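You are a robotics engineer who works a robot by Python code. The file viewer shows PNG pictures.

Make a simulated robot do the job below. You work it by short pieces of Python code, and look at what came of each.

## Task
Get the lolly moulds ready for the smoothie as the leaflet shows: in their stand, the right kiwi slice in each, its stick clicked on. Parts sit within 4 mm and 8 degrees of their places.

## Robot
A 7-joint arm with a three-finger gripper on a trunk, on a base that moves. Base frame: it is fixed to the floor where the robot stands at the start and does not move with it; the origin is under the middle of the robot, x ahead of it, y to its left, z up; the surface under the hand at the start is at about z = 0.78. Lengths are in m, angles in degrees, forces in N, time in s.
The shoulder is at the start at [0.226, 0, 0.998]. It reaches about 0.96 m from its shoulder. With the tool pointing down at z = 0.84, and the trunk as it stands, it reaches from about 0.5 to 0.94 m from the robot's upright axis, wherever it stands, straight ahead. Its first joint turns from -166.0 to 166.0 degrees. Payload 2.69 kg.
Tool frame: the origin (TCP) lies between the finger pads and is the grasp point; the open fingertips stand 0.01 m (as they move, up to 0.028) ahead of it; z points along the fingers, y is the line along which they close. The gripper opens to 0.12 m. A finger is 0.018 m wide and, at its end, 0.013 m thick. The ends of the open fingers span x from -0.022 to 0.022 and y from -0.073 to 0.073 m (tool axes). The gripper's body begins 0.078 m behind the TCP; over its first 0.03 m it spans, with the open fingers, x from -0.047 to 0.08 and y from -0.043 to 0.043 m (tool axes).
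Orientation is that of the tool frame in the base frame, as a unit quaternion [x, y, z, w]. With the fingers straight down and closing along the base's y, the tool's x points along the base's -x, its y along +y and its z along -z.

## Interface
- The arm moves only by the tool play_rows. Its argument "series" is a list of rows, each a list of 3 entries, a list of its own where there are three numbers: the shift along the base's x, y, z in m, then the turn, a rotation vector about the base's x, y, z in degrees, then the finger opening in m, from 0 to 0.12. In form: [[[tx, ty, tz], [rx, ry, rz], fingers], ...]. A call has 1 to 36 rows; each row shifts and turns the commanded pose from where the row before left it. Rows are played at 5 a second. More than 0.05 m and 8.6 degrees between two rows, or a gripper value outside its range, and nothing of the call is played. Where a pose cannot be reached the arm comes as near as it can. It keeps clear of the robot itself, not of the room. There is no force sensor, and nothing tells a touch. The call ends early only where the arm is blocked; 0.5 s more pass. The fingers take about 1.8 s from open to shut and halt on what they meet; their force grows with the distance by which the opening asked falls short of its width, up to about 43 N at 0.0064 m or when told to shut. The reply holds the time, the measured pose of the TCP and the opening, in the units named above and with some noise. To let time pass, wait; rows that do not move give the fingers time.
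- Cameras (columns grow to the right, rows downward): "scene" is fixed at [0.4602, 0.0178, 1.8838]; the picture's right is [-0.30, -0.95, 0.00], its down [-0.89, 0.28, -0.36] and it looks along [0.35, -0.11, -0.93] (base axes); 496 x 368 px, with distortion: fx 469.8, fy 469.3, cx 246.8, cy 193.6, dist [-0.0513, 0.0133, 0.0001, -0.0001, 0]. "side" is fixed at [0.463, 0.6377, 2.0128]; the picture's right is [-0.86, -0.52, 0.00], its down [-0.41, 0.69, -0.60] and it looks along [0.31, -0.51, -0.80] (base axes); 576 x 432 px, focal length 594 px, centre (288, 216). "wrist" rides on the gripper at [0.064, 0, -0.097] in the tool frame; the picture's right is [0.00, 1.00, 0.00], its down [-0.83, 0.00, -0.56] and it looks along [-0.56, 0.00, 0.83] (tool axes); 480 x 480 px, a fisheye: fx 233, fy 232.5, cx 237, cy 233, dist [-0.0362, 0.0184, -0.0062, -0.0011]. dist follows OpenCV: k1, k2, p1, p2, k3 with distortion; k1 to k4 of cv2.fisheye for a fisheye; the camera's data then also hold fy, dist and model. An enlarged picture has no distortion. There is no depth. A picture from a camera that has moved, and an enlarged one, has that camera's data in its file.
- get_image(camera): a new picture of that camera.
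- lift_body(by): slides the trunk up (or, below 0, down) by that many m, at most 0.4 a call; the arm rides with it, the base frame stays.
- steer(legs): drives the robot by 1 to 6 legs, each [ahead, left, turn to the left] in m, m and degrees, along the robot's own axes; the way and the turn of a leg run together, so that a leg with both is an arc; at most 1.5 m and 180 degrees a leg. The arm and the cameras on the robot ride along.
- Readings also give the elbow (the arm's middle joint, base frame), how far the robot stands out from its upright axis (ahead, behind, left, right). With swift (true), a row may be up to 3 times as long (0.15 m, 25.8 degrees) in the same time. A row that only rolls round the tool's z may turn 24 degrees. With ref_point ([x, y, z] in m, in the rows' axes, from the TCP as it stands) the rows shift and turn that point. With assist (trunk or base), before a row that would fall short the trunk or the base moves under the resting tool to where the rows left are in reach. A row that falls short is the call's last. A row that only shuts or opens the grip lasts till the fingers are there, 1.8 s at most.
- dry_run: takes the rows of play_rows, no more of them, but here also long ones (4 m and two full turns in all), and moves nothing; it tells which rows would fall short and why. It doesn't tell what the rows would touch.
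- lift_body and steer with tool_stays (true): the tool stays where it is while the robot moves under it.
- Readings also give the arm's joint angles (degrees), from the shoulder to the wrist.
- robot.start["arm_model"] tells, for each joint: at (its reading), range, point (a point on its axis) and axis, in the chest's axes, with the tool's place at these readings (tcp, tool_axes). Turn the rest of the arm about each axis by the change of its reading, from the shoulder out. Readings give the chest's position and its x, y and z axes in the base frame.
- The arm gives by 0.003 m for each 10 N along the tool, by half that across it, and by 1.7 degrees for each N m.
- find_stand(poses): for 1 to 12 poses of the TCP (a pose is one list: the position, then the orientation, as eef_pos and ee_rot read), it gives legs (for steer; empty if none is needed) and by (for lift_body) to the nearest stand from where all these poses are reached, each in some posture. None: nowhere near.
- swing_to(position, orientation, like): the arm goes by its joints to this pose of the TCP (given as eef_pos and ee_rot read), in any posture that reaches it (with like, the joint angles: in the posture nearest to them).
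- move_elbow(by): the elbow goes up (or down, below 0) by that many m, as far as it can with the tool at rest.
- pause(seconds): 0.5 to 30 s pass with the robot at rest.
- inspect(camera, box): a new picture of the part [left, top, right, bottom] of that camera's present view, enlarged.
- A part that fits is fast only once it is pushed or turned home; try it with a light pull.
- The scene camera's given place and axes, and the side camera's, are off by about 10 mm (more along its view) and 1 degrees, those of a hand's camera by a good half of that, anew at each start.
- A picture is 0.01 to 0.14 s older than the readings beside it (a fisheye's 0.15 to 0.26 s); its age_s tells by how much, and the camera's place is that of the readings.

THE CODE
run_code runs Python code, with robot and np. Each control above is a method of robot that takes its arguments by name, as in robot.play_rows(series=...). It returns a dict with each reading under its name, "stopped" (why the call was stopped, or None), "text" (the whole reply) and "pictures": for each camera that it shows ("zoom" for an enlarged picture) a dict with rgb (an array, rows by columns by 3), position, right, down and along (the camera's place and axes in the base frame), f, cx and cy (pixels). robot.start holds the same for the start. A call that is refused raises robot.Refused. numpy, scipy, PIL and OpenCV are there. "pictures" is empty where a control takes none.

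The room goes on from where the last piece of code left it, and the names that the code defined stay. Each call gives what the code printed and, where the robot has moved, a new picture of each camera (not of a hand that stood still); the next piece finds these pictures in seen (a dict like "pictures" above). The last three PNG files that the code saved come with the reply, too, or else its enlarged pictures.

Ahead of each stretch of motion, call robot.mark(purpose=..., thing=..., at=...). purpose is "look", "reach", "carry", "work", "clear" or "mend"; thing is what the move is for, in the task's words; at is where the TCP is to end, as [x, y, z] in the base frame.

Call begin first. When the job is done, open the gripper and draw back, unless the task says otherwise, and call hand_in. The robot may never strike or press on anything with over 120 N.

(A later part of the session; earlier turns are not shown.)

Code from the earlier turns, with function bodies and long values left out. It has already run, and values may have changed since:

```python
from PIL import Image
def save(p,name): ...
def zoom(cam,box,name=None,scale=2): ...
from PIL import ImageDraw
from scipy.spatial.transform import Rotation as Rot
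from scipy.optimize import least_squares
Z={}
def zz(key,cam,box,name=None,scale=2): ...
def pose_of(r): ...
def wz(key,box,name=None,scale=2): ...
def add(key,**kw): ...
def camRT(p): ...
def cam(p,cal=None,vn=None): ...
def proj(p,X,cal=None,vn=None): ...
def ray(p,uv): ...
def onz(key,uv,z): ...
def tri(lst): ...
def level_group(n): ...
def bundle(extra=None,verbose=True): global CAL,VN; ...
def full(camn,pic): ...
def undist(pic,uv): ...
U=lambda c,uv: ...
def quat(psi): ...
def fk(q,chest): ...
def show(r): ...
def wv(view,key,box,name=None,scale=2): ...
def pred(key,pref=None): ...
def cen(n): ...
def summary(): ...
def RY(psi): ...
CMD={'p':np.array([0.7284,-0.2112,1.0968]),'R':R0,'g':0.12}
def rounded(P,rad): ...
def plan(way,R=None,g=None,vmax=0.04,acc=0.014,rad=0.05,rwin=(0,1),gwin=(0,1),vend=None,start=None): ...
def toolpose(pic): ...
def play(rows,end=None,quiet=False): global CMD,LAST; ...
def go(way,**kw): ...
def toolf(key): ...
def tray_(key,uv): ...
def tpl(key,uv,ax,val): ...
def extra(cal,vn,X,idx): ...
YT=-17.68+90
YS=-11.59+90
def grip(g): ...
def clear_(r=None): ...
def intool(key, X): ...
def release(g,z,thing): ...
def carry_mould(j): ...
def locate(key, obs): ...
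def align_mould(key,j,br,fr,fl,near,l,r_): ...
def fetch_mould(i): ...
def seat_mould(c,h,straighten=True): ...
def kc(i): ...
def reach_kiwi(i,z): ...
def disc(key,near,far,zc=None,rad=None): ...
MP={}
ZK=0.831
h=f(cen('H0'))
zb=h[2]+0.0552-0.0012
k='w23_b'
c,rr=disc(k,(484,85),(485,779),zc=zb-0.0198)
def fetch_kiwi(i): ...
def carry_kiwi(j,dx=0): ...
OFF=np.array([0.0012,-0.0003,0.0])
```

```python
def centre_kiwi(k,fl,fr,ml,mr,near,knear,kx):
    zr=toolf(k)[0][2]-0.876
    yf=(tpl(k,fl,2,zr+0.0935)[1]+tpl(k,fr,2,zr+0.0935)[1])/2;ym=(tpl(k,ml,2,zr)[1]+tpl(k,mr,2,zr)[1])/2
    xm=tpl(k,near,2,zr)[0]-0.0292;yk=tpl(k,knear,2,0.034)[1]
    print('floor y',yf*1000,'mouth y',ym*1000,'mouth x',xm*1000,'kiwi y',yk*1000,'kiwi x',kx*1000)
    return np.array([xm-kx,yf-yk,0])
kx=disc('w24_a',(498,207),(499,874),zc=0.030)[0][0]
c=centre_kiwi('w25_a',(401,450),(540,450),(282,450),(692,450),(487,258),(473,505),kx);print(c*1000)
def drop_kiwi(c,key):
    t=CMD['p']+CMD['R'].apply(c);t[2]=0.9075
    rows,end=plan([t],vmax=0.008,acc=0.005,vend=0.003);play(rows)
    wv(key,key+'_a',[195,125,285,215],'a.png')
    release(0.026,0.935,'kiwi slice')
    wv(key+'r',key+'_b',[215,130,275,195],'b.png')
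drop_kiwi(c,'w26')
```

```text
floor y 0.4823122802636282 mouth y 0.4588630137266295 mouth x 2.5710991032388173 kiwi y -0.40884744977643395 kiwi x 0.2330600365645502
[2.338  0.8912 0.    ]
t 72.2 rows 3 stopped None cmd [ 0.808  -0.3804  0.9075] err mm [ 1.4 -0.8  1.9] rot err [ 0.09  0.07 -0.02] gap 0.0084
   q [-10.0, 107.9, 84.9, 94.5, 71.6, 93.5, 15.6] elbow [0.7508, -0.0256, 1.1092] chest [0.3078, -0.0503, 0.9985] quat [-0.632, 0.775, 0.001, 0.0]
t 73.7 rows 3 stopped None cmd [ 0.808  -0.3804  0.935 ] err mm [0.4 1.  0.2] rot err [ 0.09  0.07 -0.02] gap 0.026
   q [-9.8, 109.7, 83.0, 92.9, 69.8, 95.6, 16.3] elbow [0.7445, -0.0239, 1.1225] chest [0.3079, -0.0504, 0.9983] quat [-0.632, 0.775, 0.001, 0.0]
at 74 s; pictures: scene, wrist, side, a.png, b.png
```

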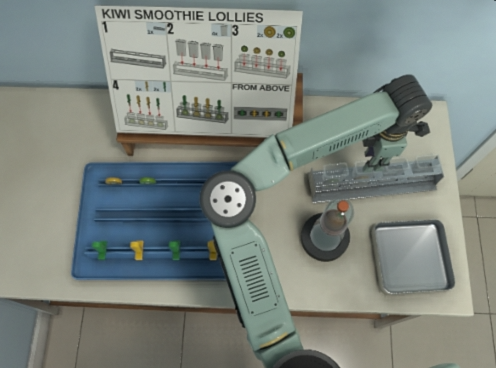

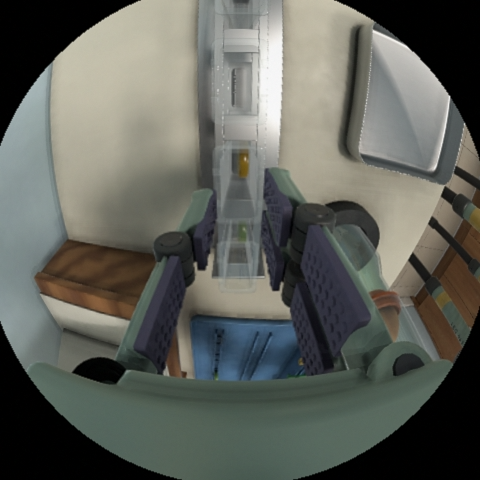

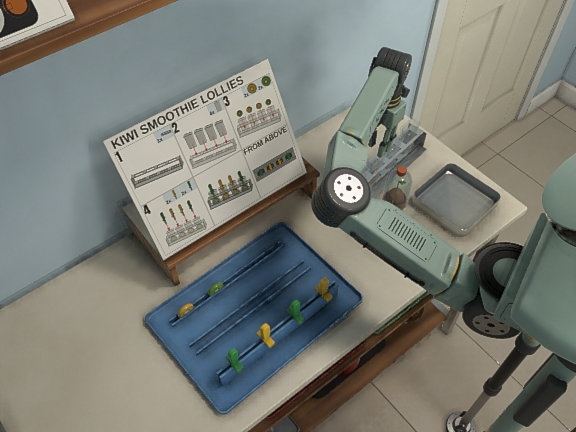

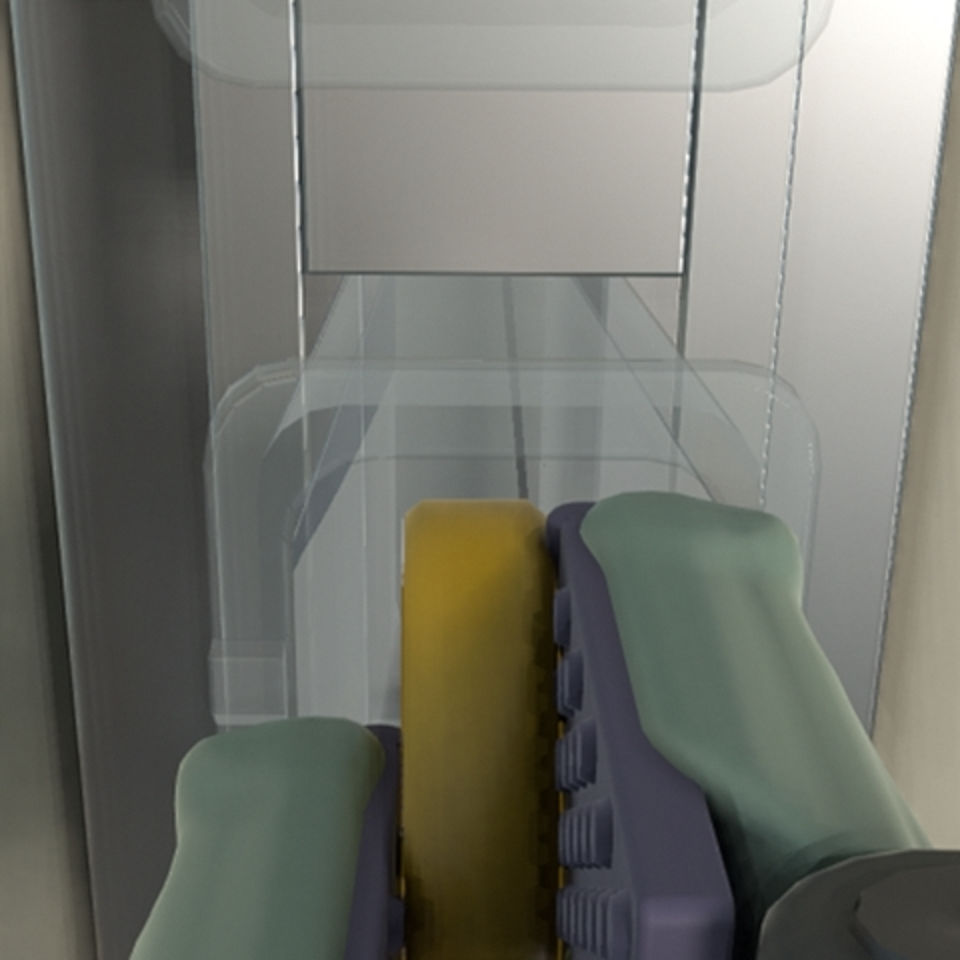

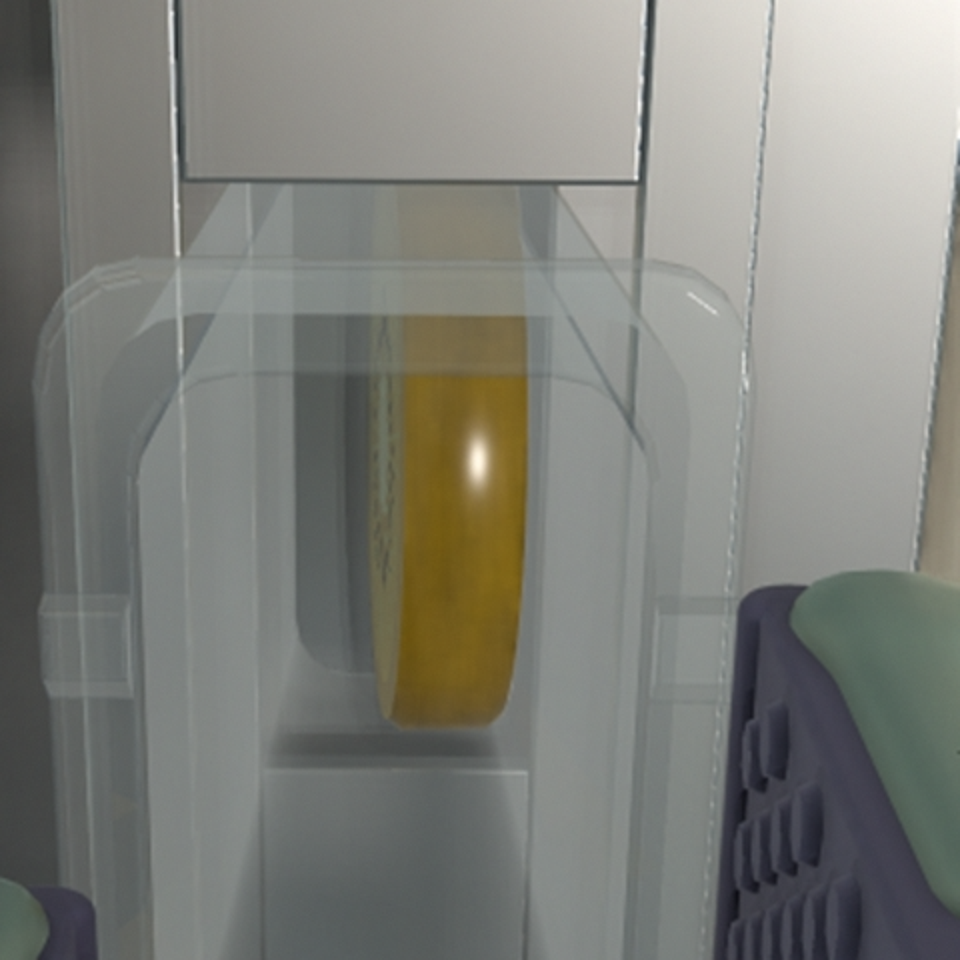

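```python
def kiwi_state(k,j,hb,hf,lb,lf,floorl,r1,r2,low,far):
    n='H%d'%j;f,d=locate(k,{n+'br':hb,n+'fr':hf});h=f(cen(n));zb=h[2]+0.054
    yl=(tpl(k,lb,2,h[2]-0.0425)[1]+tpl(k,lf,2,h[2]-0.0425)[1])/2;xl=tpl(k,lb,2,h[2]-0.0425)[0]-0.0122
    yf=tpl(k,floorl,2,zb)[1]
    top=(tpl(k,r1,2,zb-0.038)[1]+tpl(k,r2,2,zb-0.038)[1])/2;lo=tpl(k,low,2,zb-0.001)[1]+0.0041
    t,dv=tray_(k,far);nrm=np.array([dv[2],0,-dv[0]]);nrm/=np.linalg.norm(nrm)
    xk=t[0]+(0.0198-nrm[2]*(zb-0.0198-t[2]))/nrm[0]
    print('hole',h*1000,'lugs x,y %.2f %.2f floor edge %.2f | kiwi top %.2f low %.2f mid %.2f x %.2f tilt %.1f'%(xl*1e3,yl*1e3,yf*1e3,top*1e3,lo*1e3,(top+lo)*500,xk*1e3,np.degrees((top-lo)/0.037)))
kiwi_state('w26_b',1,(185,181),(641,184),(86,655),(698,658),(296,500),(403,480),(528,480),(368,450),(445,728))
kiwi_state('w23_b',0,(172,75),(715,79),(57,650),(781,655),(303,500),(433,480),(580,480),(393,450),(485,779))
for k,l in(('w25_a',[(316,189),(677,191),(198,360),(780,360)]),('w26_a',[(306,273),(684,276),(204,470),(821,470)])):
    f,d=locate(k,{'H1br':l[0],'H1fr':l[1]});h=f(cen('H1'));a=tpl(k,l[2],2,h[2]-0.0395);b=tpl(k,l[3],2,h[2]-0.0395);print(k,h*1000,(a+b)*500,(b-a)*1000)
```

```text
hole [-1.8304  0.8128 95.7836] lugs x,y -1.41 -0.54 floor edge -7.30 | kiwi top 4.78 low 2.46 mid 3.62 x 0.98 tilt 3.6
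hole [ 0.1265  0.9838 94.6849] lugs x,y -0.00 -0.27 floor edge -6.97 | kiwi top 5.17 low 3.08 mid 4.12 x 0.28 tilt 3.2
w25_a [ 1.6589  1.5434 80.8249] [25.8424  0.525  41.3249] [ 0.1479 34.0935  0.    ]
w26_a [-1.9825  1.3333 70.1322] [22.568   1.7129 30.6322] [ 0.1498 34.1356  0.    ]
at 74 s; pictures: none, as the robot has not moved
```

```python
print(tpl('w26_b',(355,673),2,0.0957+0.054)*1000,tpl('w23_b',(385,680),2,0.0957+0.054)*1000)
print('core',tpl('w26_b',(385,440),2,0.0957+0.0342)*1000,tpl('w23_b',(410,445),2,0.0957+0.0342)*1000)
print('mouth near edge',tpl('w26_b',(400,266),2,0.0957-0.0395)*1000,tpl('w23_b',(420,186),2,0.0957-0.0395)*1000)
wv('w26r','w26_c',[215,205,265,255],'a.png')
zz('t','scene',[340,155,400,200],'b.png')
```

```text
[-22.4425  -2.6124 149.7   ] [-21.2784  -1.4658 149.7   ]
core [  1.2563  -0.4474 129.9   ] [ -0.1974  -0.0583 129.9   ]
mouth near edge [28.2308 -0.3062 56.2   ] [29.2775 -0.3773 56.2   ]
at 74 s; pictures: a.png, b.png
```

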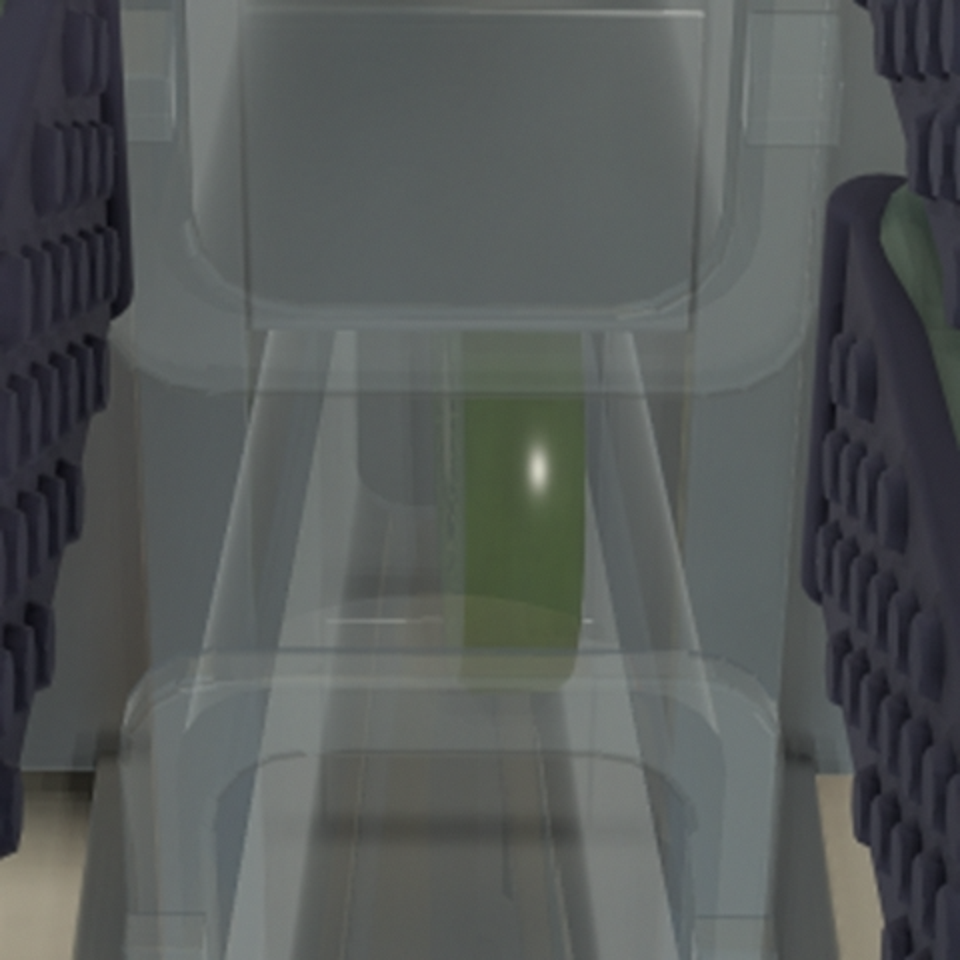

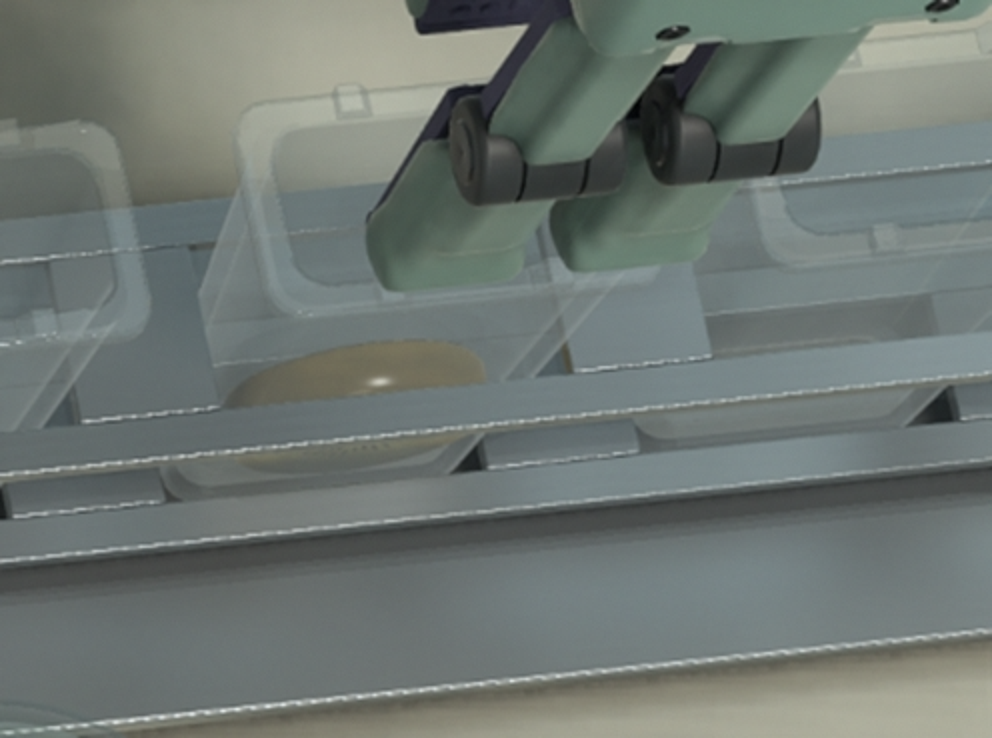

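```python
r=fetch_kiwi(0)
wv('w27','w27_a',[190,150,286,246],'a.png');print(toolf('w27_a')[0]-CMD['p'])
zz('t','scene',[300,140,450,215],'b.png')
```

```text
t 79.0 rows 21 stopped None cmd [0.9939 0.2089 0.831 ] err mm [ 0.5  1.1 -0.3] rot err [-0.07  0.09  0.27] gap 0.0078
   q [-56.3, 95.0, 86.7, 64.8, 86.8, 95.2, 98.7] elbow [0.6393, 0.2306, 1.0345] chest [0.3079, -0.0504, 0.9983] quat [-0.592, 0.806, 0.0, -0.001]
[-0.0011  0.002  -0.0014]
at 79 s; pictures: scene, wrist, side, a.png, b.png
```

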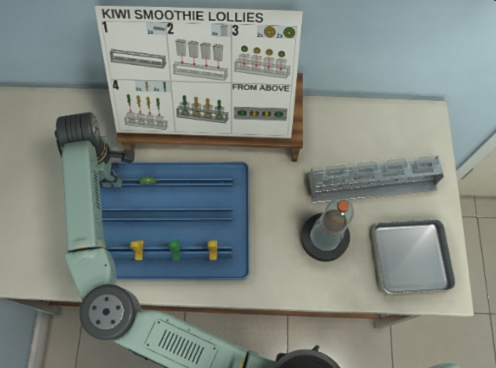

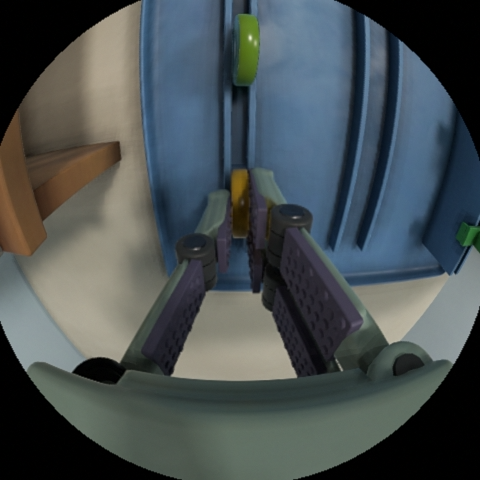

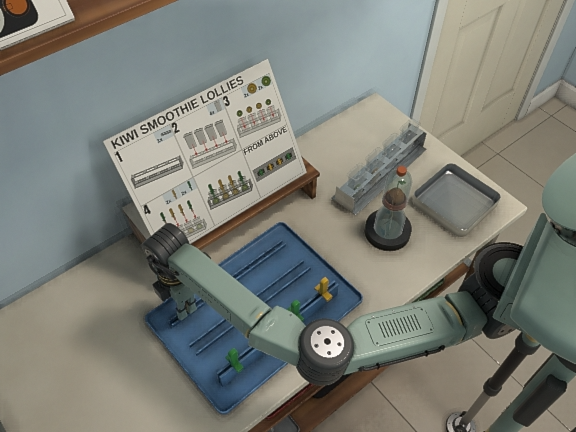

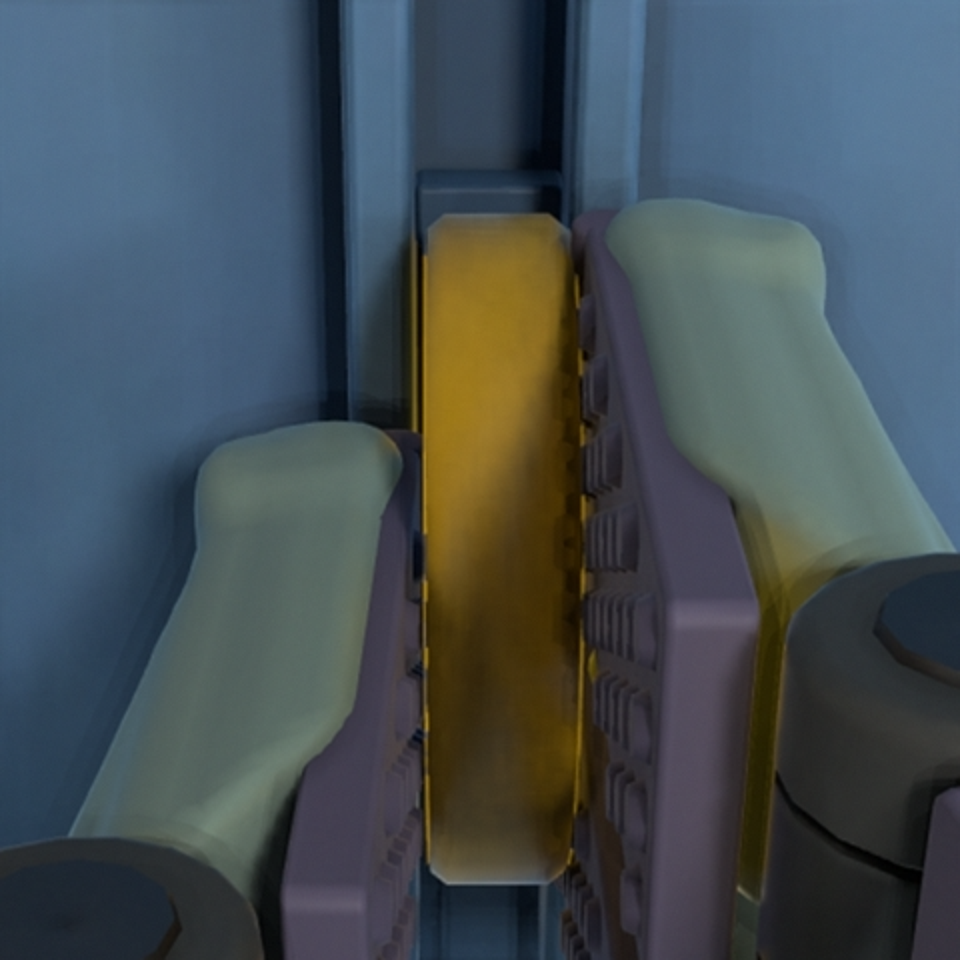

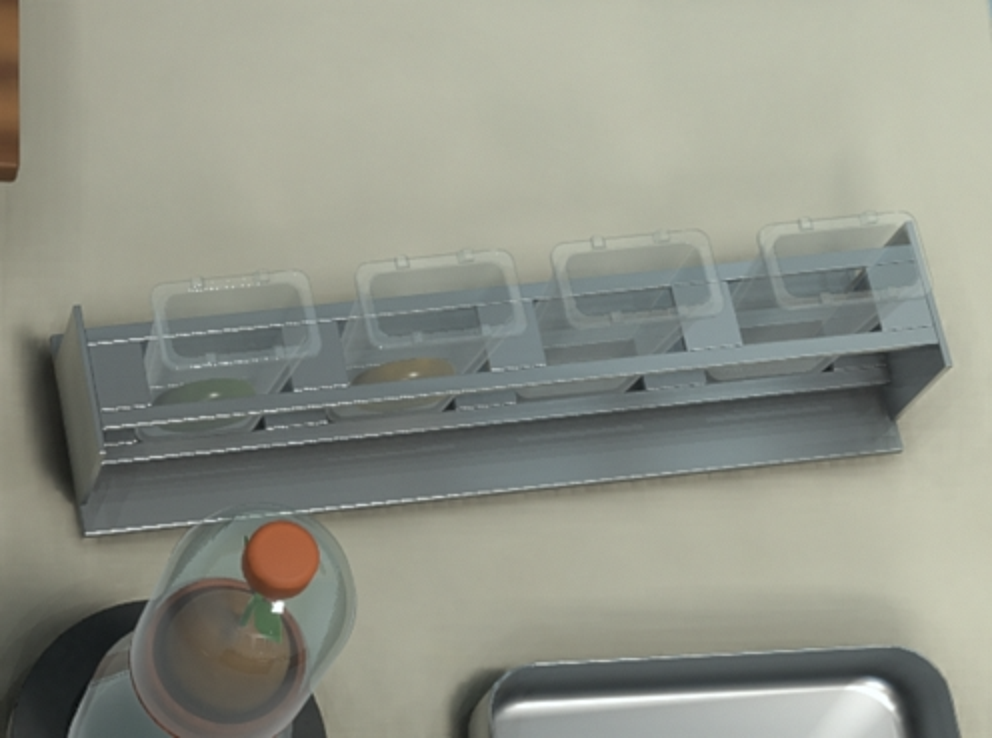

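```python
def carry_kiwi(j,dx=0):
    h=MP[j]+OFF+RY(YS).apply([dx,0,0]);a=CMD['p']
    robot.mark(purpose='carry',thing='kiwi slice',at=[float(h[0]),float(h[1]),0.9105])
    way=[[a[0],a[1],0.905],[0.822,-0.21,0.952],[h[0],h[1],0.952],[h[0],h[1],0.9105]]
    rows,end=plan(way,R=RY(YS),rad=[0.05,0.08,0.015],rwin=(0.2,0.8),vend=0.004,vmax=0.045)
    t=robot.dry_run(series=rows)['text'];assert t.startswith('every'),t
    return play(rows)
OFF=np.array([0.0008,-0.0003,0.0])
r=carry_kiwi(2);clear_()
wv('w28','w28_a',[195,125,285,215],'a.png');print(toolf('w28_a')[0]-CMD['p']);pred('w28_a')
```

```text
t 84.2 rows 24 stopped None cmd [ 0.7943 -0.4495  0.9105] err mm [ 2.5 -0.4 -1.2] rot err [-0.09 -0.07 -0.27] gap 0.0078
   q [1.4, 108.3, 87.8, 85.4, 72.0, 93.5, 14.2] elbow [0.748, -0.09, 1.1141] chest [0.3073, -0.0507, 0.9983] quat [-0.63, 0.776, -0.001, 0.0]
   plant clearance upper/fore/elbow/hand [0.098 0.064 0.087 0.142]
[ 0.0009  0.0006 -0.0009]
w28_a H2bl=(349,882),H2br=(332,197),H2fl=(665,886),H2fr=(707,204)
at 84 s; pictures: scene, wrist, side, a.png
```

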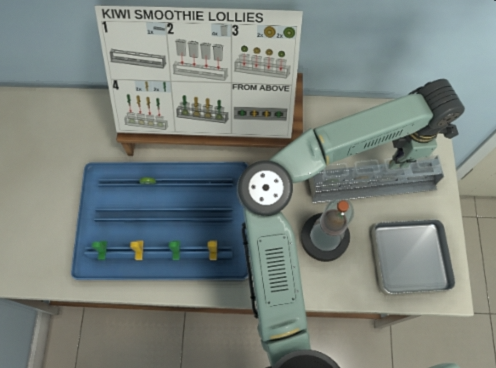

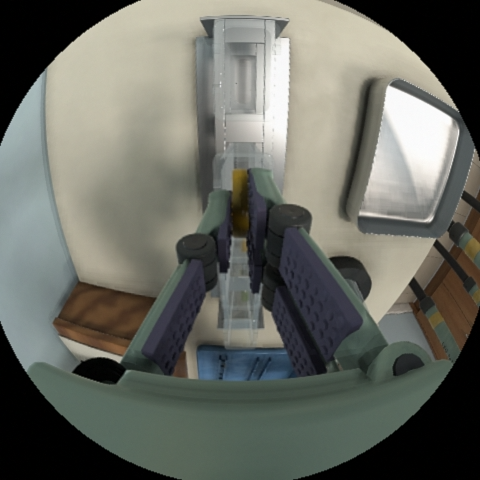

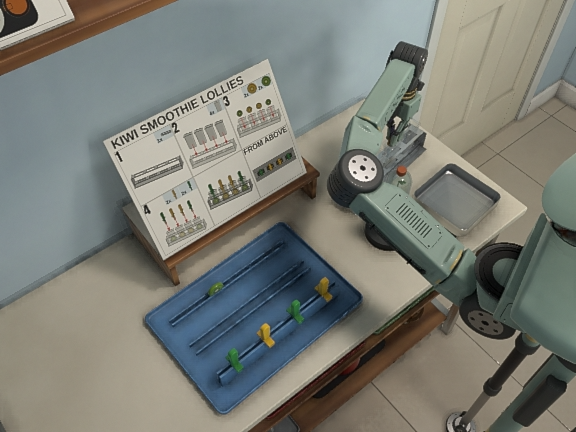

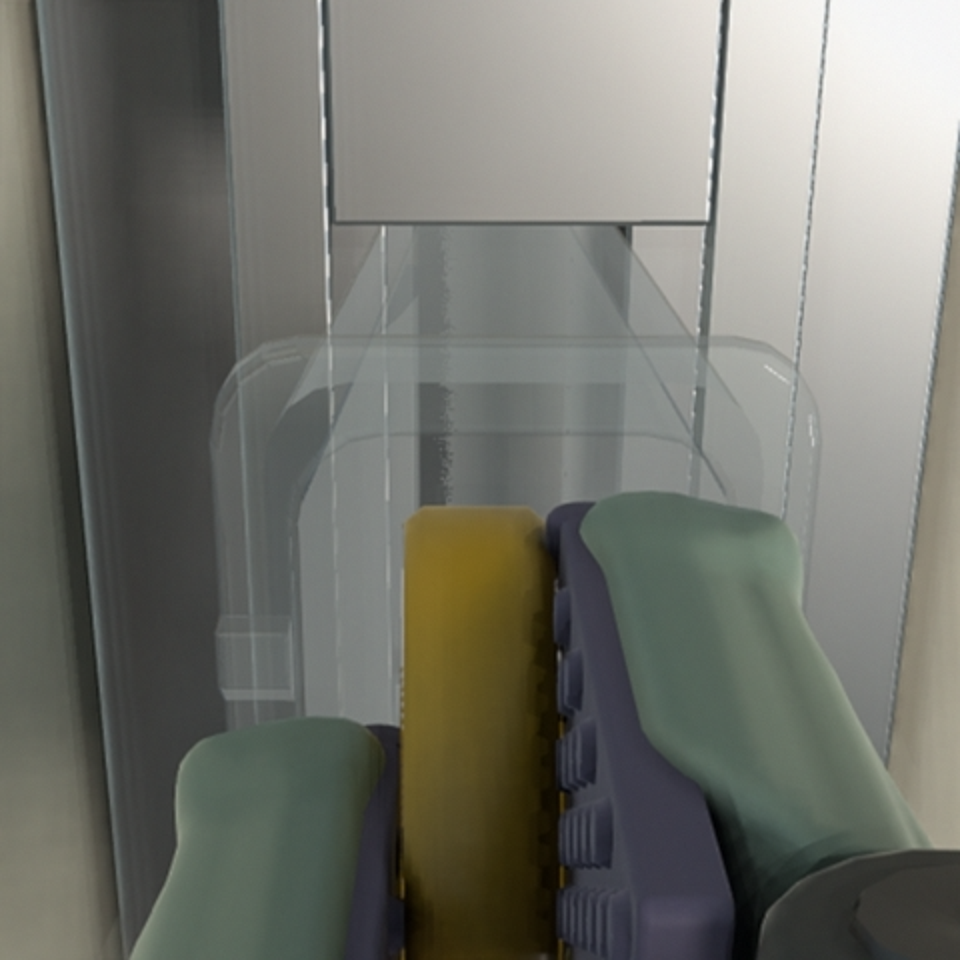

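```python
def mouth(k,j,hb,hf,l,r_,near):
    n='H%d'%j;f,d=locate(k,{n+'br':hb,n+'fr':hf});h=f(cen(n))
    z=least_squares(lambda z:[(tpl(k,r_,2,z[0])-tpl(k,l,2,z[0]))[1]-0.0341],[0.04]).x[0]
    a=tpl(k,l,2,z);b=tpl(k,r_,2,z);x=tpl(k,near,2,z)[0]-0.0292
    print('hole',h*1000,'rim z %.1f x %.2f y %.2f'%(z*1e3,x*1e3,(a[1]+b[1])*500));return np.array([x,(a[1]+b[1])/2,z]),h
mouth('w28_a',2,(334,224),(710,225),(211,445),(822,445),(515,344))
mouth('w26_a',1,(306,273),(684,276),(204,470),(821,470),(510,368))
mouth('w25_a',1,(316,189),(677,191),(198,360),(780,360),(487,258))
mouth('w22_a',0,(328,95),(612,97),(233,240),(688,240),(460,167))
print(disc('w27_a',(498,214),(499,884),zc=0.030),disc('w24_a',(498,207),(499,874),zc=0.030),disc('w21_a',(495,214),(499,882),zc=0.03))
```

```text
hole [ 0.9103  3.3382 72.036 ] rim z 32.5 x -0.32 y 1.96
hole [-1.9825  1.3333 70.1322] rim z 30.5 x -1.11 y 1.71
hole [ 1.6589  1.5434 80.8249] rim z 41.4 x 2.30 y 0.53
hole [ 0.2739 -0.6759 74.5595] rim z 37.5 x -0.23 y -1.44
(array([-0.0003,  0.    ,  0.03  ]), np.float64(0.02012120221992874)) (array([ 0.0002, -0.    ,  0.03  ]), np.float64(0.019977182469464515)) (array([-0.0003, -0.0001,  0.03  ]), np.float64(0.02005618661508501))
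at 84 s; pictures: none, as the robot has not moved
```

```python
r=release(0.026,0.935,'kiwi slice')
wv('w29','w29_b',[215,130,275,195],'b.png')
```

```text
t 85.7 rows 3 stopped None cmd [ 0.7943 -0.4495  0.935 ] err mm [ 2.1 -1.  -1.8] rot err [-0.02 -0.16  0.14] gap 0.026
   q [1.9, 110.0, 86.4, 83.6, 70.5, 95.6, 14.4] elbow [0.7454, -0.0971, 1.1223] chest [0.3073, -0.0507, 0.9983] quat [-0.633, 0.774, -0.001, 0.001]
at 86 s; pictures: scene, wrist, side, b.png
```

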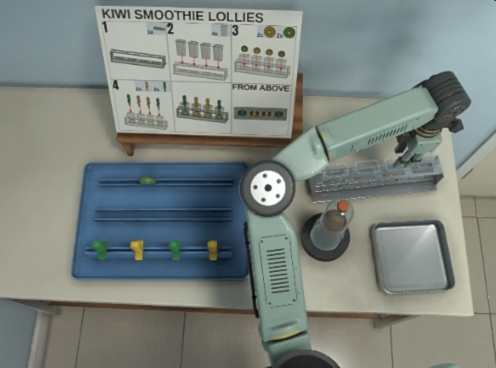

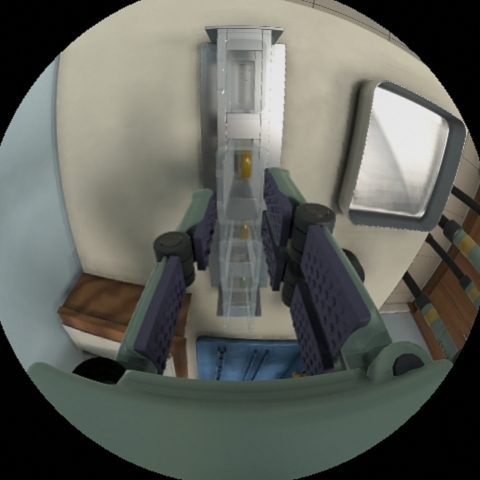

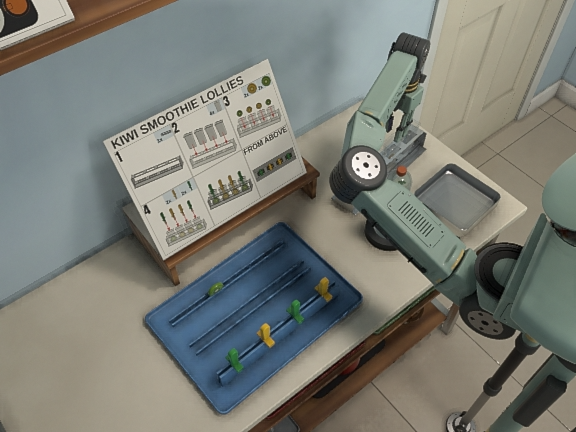

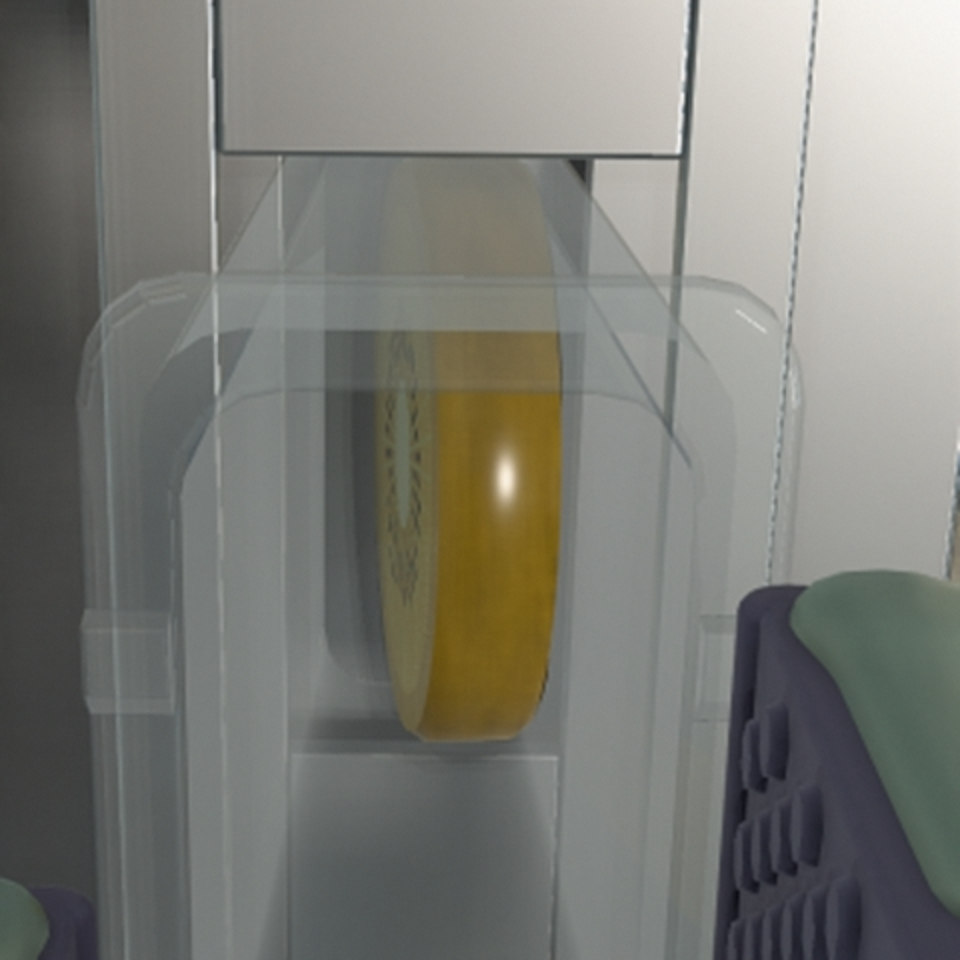

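```python
kiwi_state('w29_b',2,(222,154),(684,157),(129,671),(741,676),(326,500),(438,480),(562,480),(375,450),(470,742))
print(tpl('w29_b',(380,686),2,0.0945+0.054)*1000,tpl('w29_b',(403,450),2,0.0945+0.0342)*1000)
r=fetch_kiwi(1)
wv('w30','w30_a',[190,150,286,246],'a.png');print(toolf('w30_a')[0]-CMD['p'])
```

```text
hole [ 0.0197  2.9625 93.3032] lugs x,y -1.36 1.51 floor edge -4.90 | kiwi top 6.96 low 3.00 mid 4.98 x 0.82 tilt 6.1
[-23.1077  -0.5769 148.5   ] [  0.8742   0.8344 128.7   ]
t 91.1 rows 21 stopped None cmd [0.9677 0.1278 0.831 ] err mm [ 1.  -0.6 -1.3] rot err [-0.07  0.09  0.02] gap 0.0078
   q [-58.2, 95.3, 86.0, 81.0, 85.4, 94.7, 84.4] elbow [0.627, 0.2359, 1.0348] chest [0.3078, -0.0486, 0.9983] quat [-0.59, 0.807, 0.0, -0.001]
[ 0.0007  0.0005 -0.0002]
at 91 s; pictures: scene, wrist, side, a.png
```

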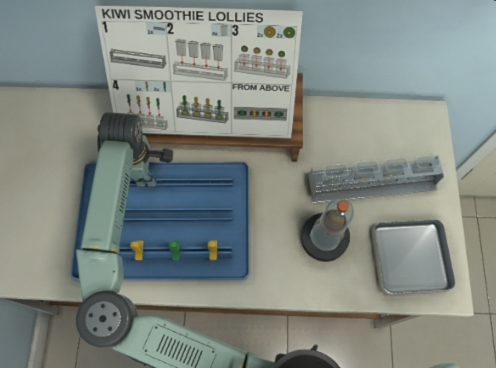

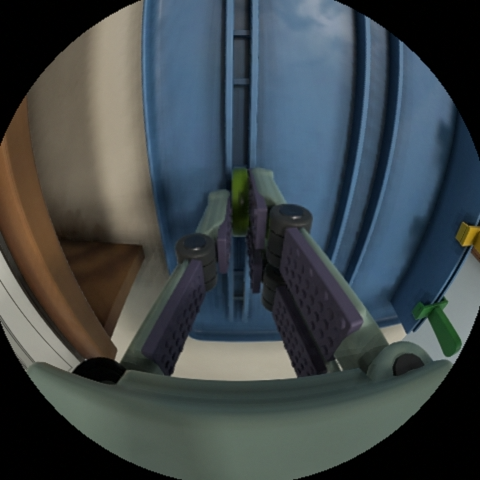

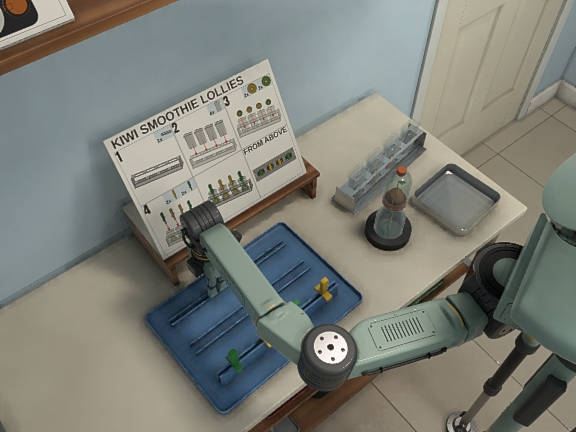

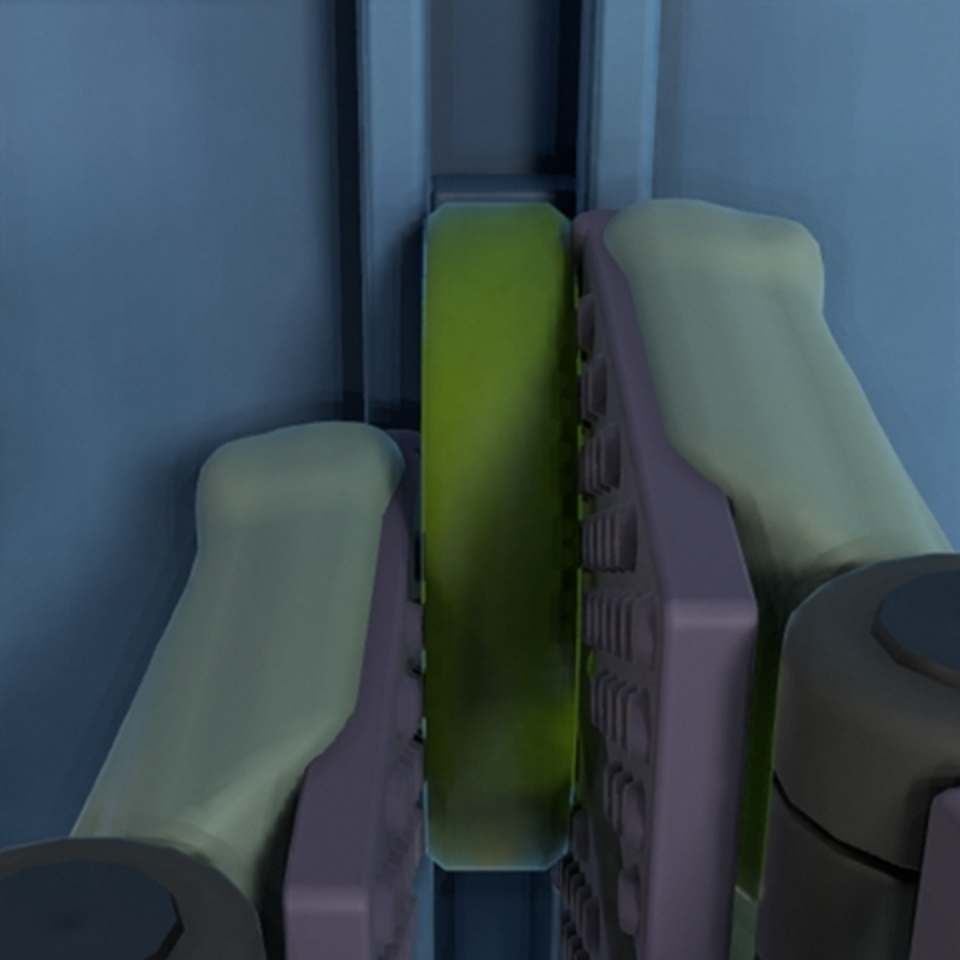

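```python
def carry_kiwi(j,dx=0,z=0.9125):
    h=MP[j]+OFF+RY(YS).apply([dx,0,0]);a=CMD['p']
    robot.mark(purpose='carry',thing='kiwi slice',at=[float(h[0]),float(h[1]),z])
    way=[[a[0],a[1],0.905],[0.822,-0.21,0.954],[h[0],h[1],0.954],[h[0],h[1],z]]
    rows,end=plan(way,R=RY(YS),rad=[0.05,0.08,0.015],rwin=(0.2,0.8),vend=0.004,vmax=0.045)
    t=robot.dry_run(series=rows)['text'];assert t.startswith('every'),t
    return play(rows)
OFF=np.array([0.0005,-0.0003,0.0])
r=carry_kiwi(3,dx=-0.0012);clear_()
wv('w31','w31_a',[195,125,285,215],'a.png');print(toolf('w31_a')[0]-CMD['p']);pred('w31_a')
```

```text
t 96.3 rows 24 stopped None cmd [ 0.7779 -0.5227  0.9125] err mm [ 0.1 -1.8  0.3] rot err [-0.06  0.25 -0.02] gap 0.0078
   q [14.2, 107.8, 90.5, 72.9, 72.6, 94.7, 13.9] elbow [0.7311, -0.1684, 1.1088] chest [0.3078, -0.0486, 0.9983] quat [-0.632, 0.775, 0.001, -0.002]
   plant clearance upper/fore/elbow/hand [0.048 0.044 0.028 0.203]
[-0.0005 -0.0016 -0.001 ]
w31_a H3bl=(317,908),H3br=(295,245),H3fl=(627,909),H3fr=(664,250)
at 96 s; pictures: scene, wrist, side, a.png
```

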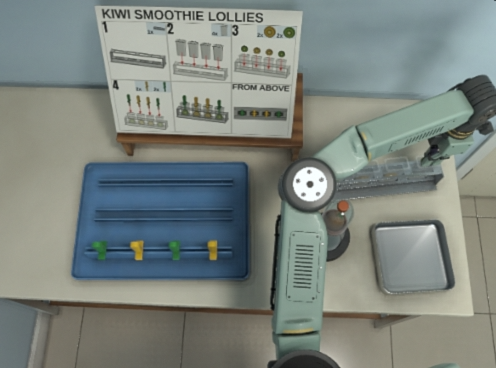

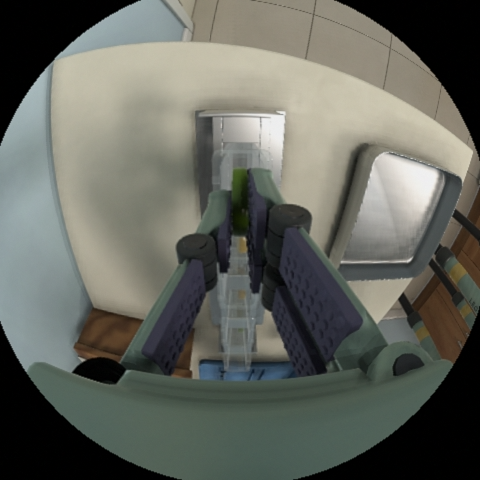

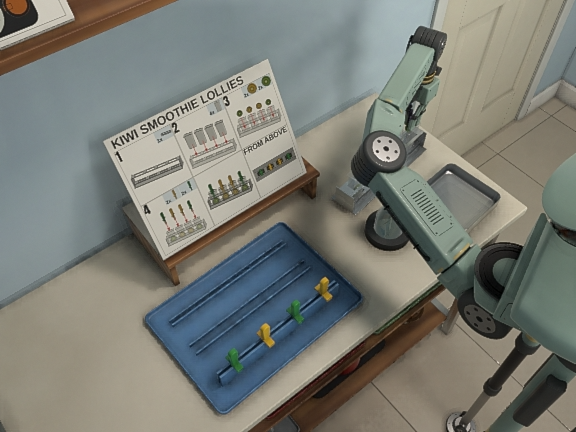

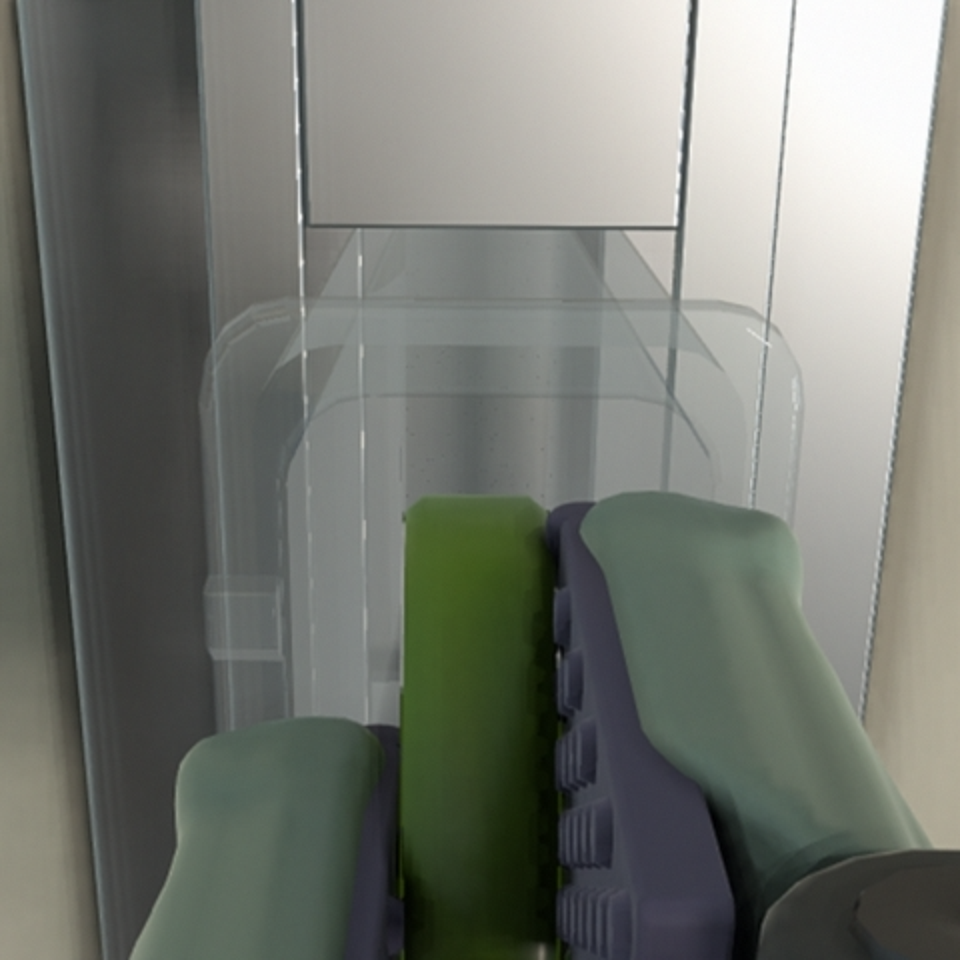

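```python
m_,h=mouth('w31_a',3,(307,227),(679,230),(200,405),(805,405),(500,307));print(disc('w30_a',(498,203),(499,870),zc=0.030))
assert abs(m_[0])<0.003 and abs(m_[1])<0.003
r=release(0.03,0.937,'kiwi slice')
wv('w32','w32_b',[215,130,275,195],'b.png')
```

```text
hole [ 0.1826  1.2932 74.7579] rim z 34.9 x 1.06 y 1.20
(array([ 0.0005, -0.    ,  0.03  ]), np.float64(0.019951007672513045))
t 97.7 rows 3 stopped None cmd [ 0.7779 -0.5227  0.937 ] err mm [ 0.2 -1.5  0.9] rot err [-0.06  0.25 -0.02] gap 0.03
   q [14.7, 109.6, 89.3, 70.9, 71.4, 96.9, 14.7] elbow [0.7262, -0.1688, 1.1204] chest [0.3077, -0.0485, 0.9983] quat [-0.632, 0.775, 0.001, -0.002]
at 98 s; pictures: scene, wrist, side, b.png
```

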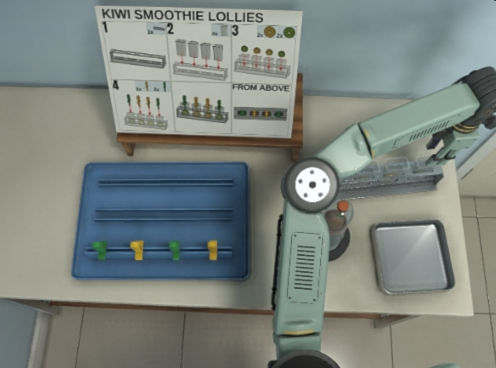

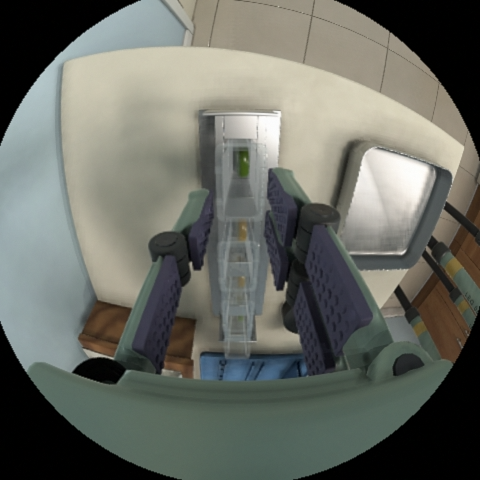

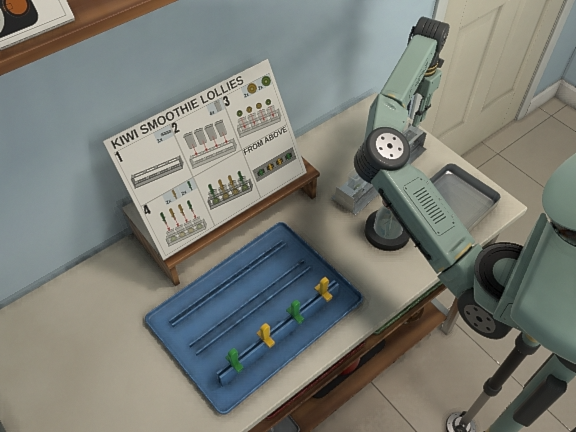

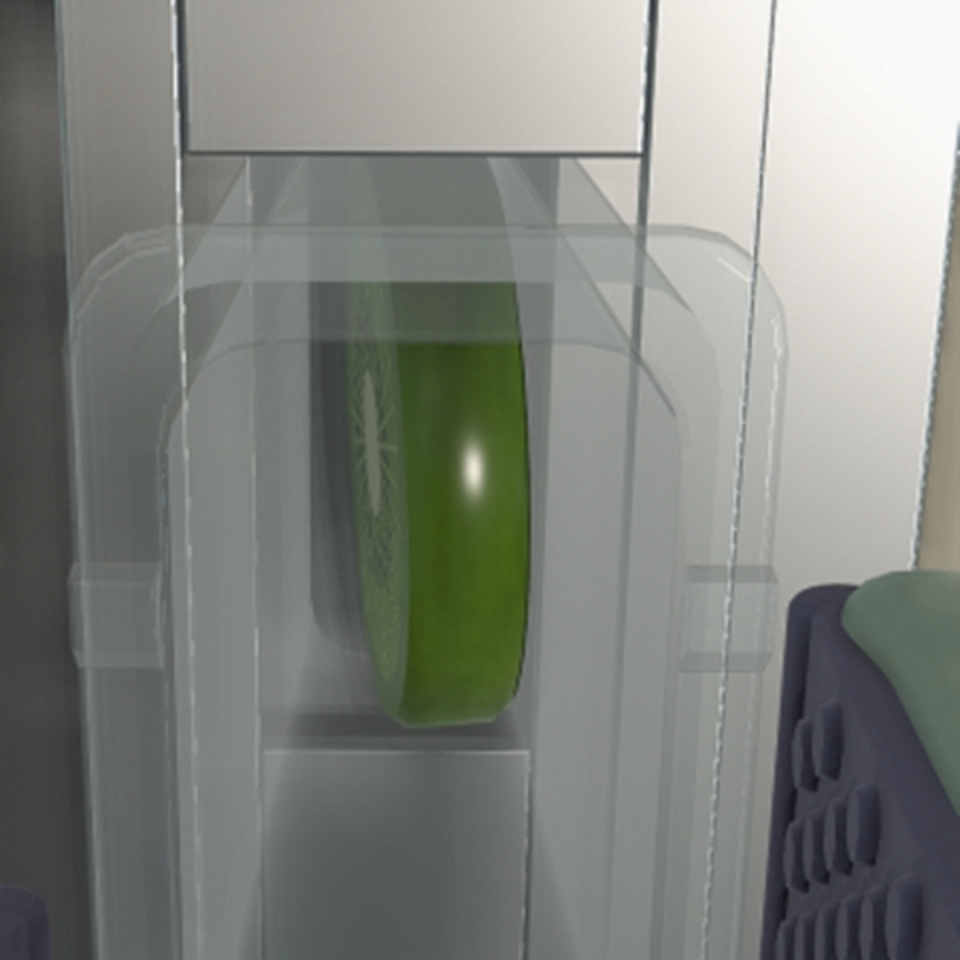

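```python
def tproj(k,P):
    q=dict(Z[k]);q.pop('view',None);tp,Rt=toolf(k);return proj(q,tp+Rt.apply(P))
def disc_model(x,rad,off,n=720):
    a=np.linspace(0,2*np.pi,n);R=Rot.from_euler('zx',[x[4],x[3]])
    return np.array(x[:3])+R.apply(np.c_[rad*np.cos(a),np.full(n,off),rad*np.sin(a)])
def fit_disc(k,zb,back,front,ends,core,name=None):
    def res(x):
        B=tproj(k,disc_model(x,0.019,-0.0041));F=tproj(k,disc_model(x,0.019,0.0041));M=tproj(k,disc_model(x,0.02,0))
        d=lambda C,p:np.min(np.linalg.norm(C-np.array(p),axis=1))
        r=[d(B,p) for p in back]+[d(F,p) for p in front]+[d(M,p) for p in ends]
        c=tproj(k,np.array(x[:3])+Rot.from_euler('zx',[x[4],x[3]]).apply([0,-0.0041,0]));r+=list((c-core)*[1,0.3])
        r.append((x[2]-(zb-0.02))/0.0005);return r
    s=least_squares(res,[0.001,0.003,zb-0.02,0.08,0],x_scale=[1e-3,1e-3,1e-3,.02,.02],diff_step=None)
    x=s.x;print(k,'centre',x[:3]*1000,'lean %.1f yaw %.1f'%(np.degrees(x[3]),np.degrees(x[4])),'rms %.1f'%np.sqrt(np.mean(s.fun**2)))
    if name:
        im=Image.fromarray(Z[k]['rgb']).resize((960,960),Image.BICUBIC);D=ImageDraw.Draw(im)
        for off in(-0.0041,0.0041):D.line([tuple(p) for p in tproj(k,disc_model(x,0.019,off))],fill=(255,0,0))
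        im.save(name)
    return x
kiwi_state('w32_b',3,(189,153),(643,156),(116,625),(730,630),(311,500),(406,480),(529,480),(348,450),(450,726))
print(tpl('w32_b',(365,653),2,0.0965+0.054)*1000)
x=fit_disc('w32_b',0.0965+0.054,[(398,290),(402,380),(406,480),(409,580),(407,660),(347,290),(345,380),(349,480),(357,580),(372,660)],[(515,290),(524,380),(529,480),(530,580),(524,660)],[(450,726)],(372,445),'a.png')
wv('w32','w32_c',[215,205,265,305],'b.png')
```

```text
hole [-0.6696  1.0471 97.9705] lugs x,y -0.63 1.00 floor edge -6.16 | kiwi top 4.99 low 0.89 mid 2.94 x 0.36 tilt 6.3
[-21.0464  -1.805  150.5   ]
w32_b centre [  0.8852   2.8801 130.9212] lean 6.8 yaw -1.9 rms 1.9
at 98 s; pictures: a.png, b.png
```

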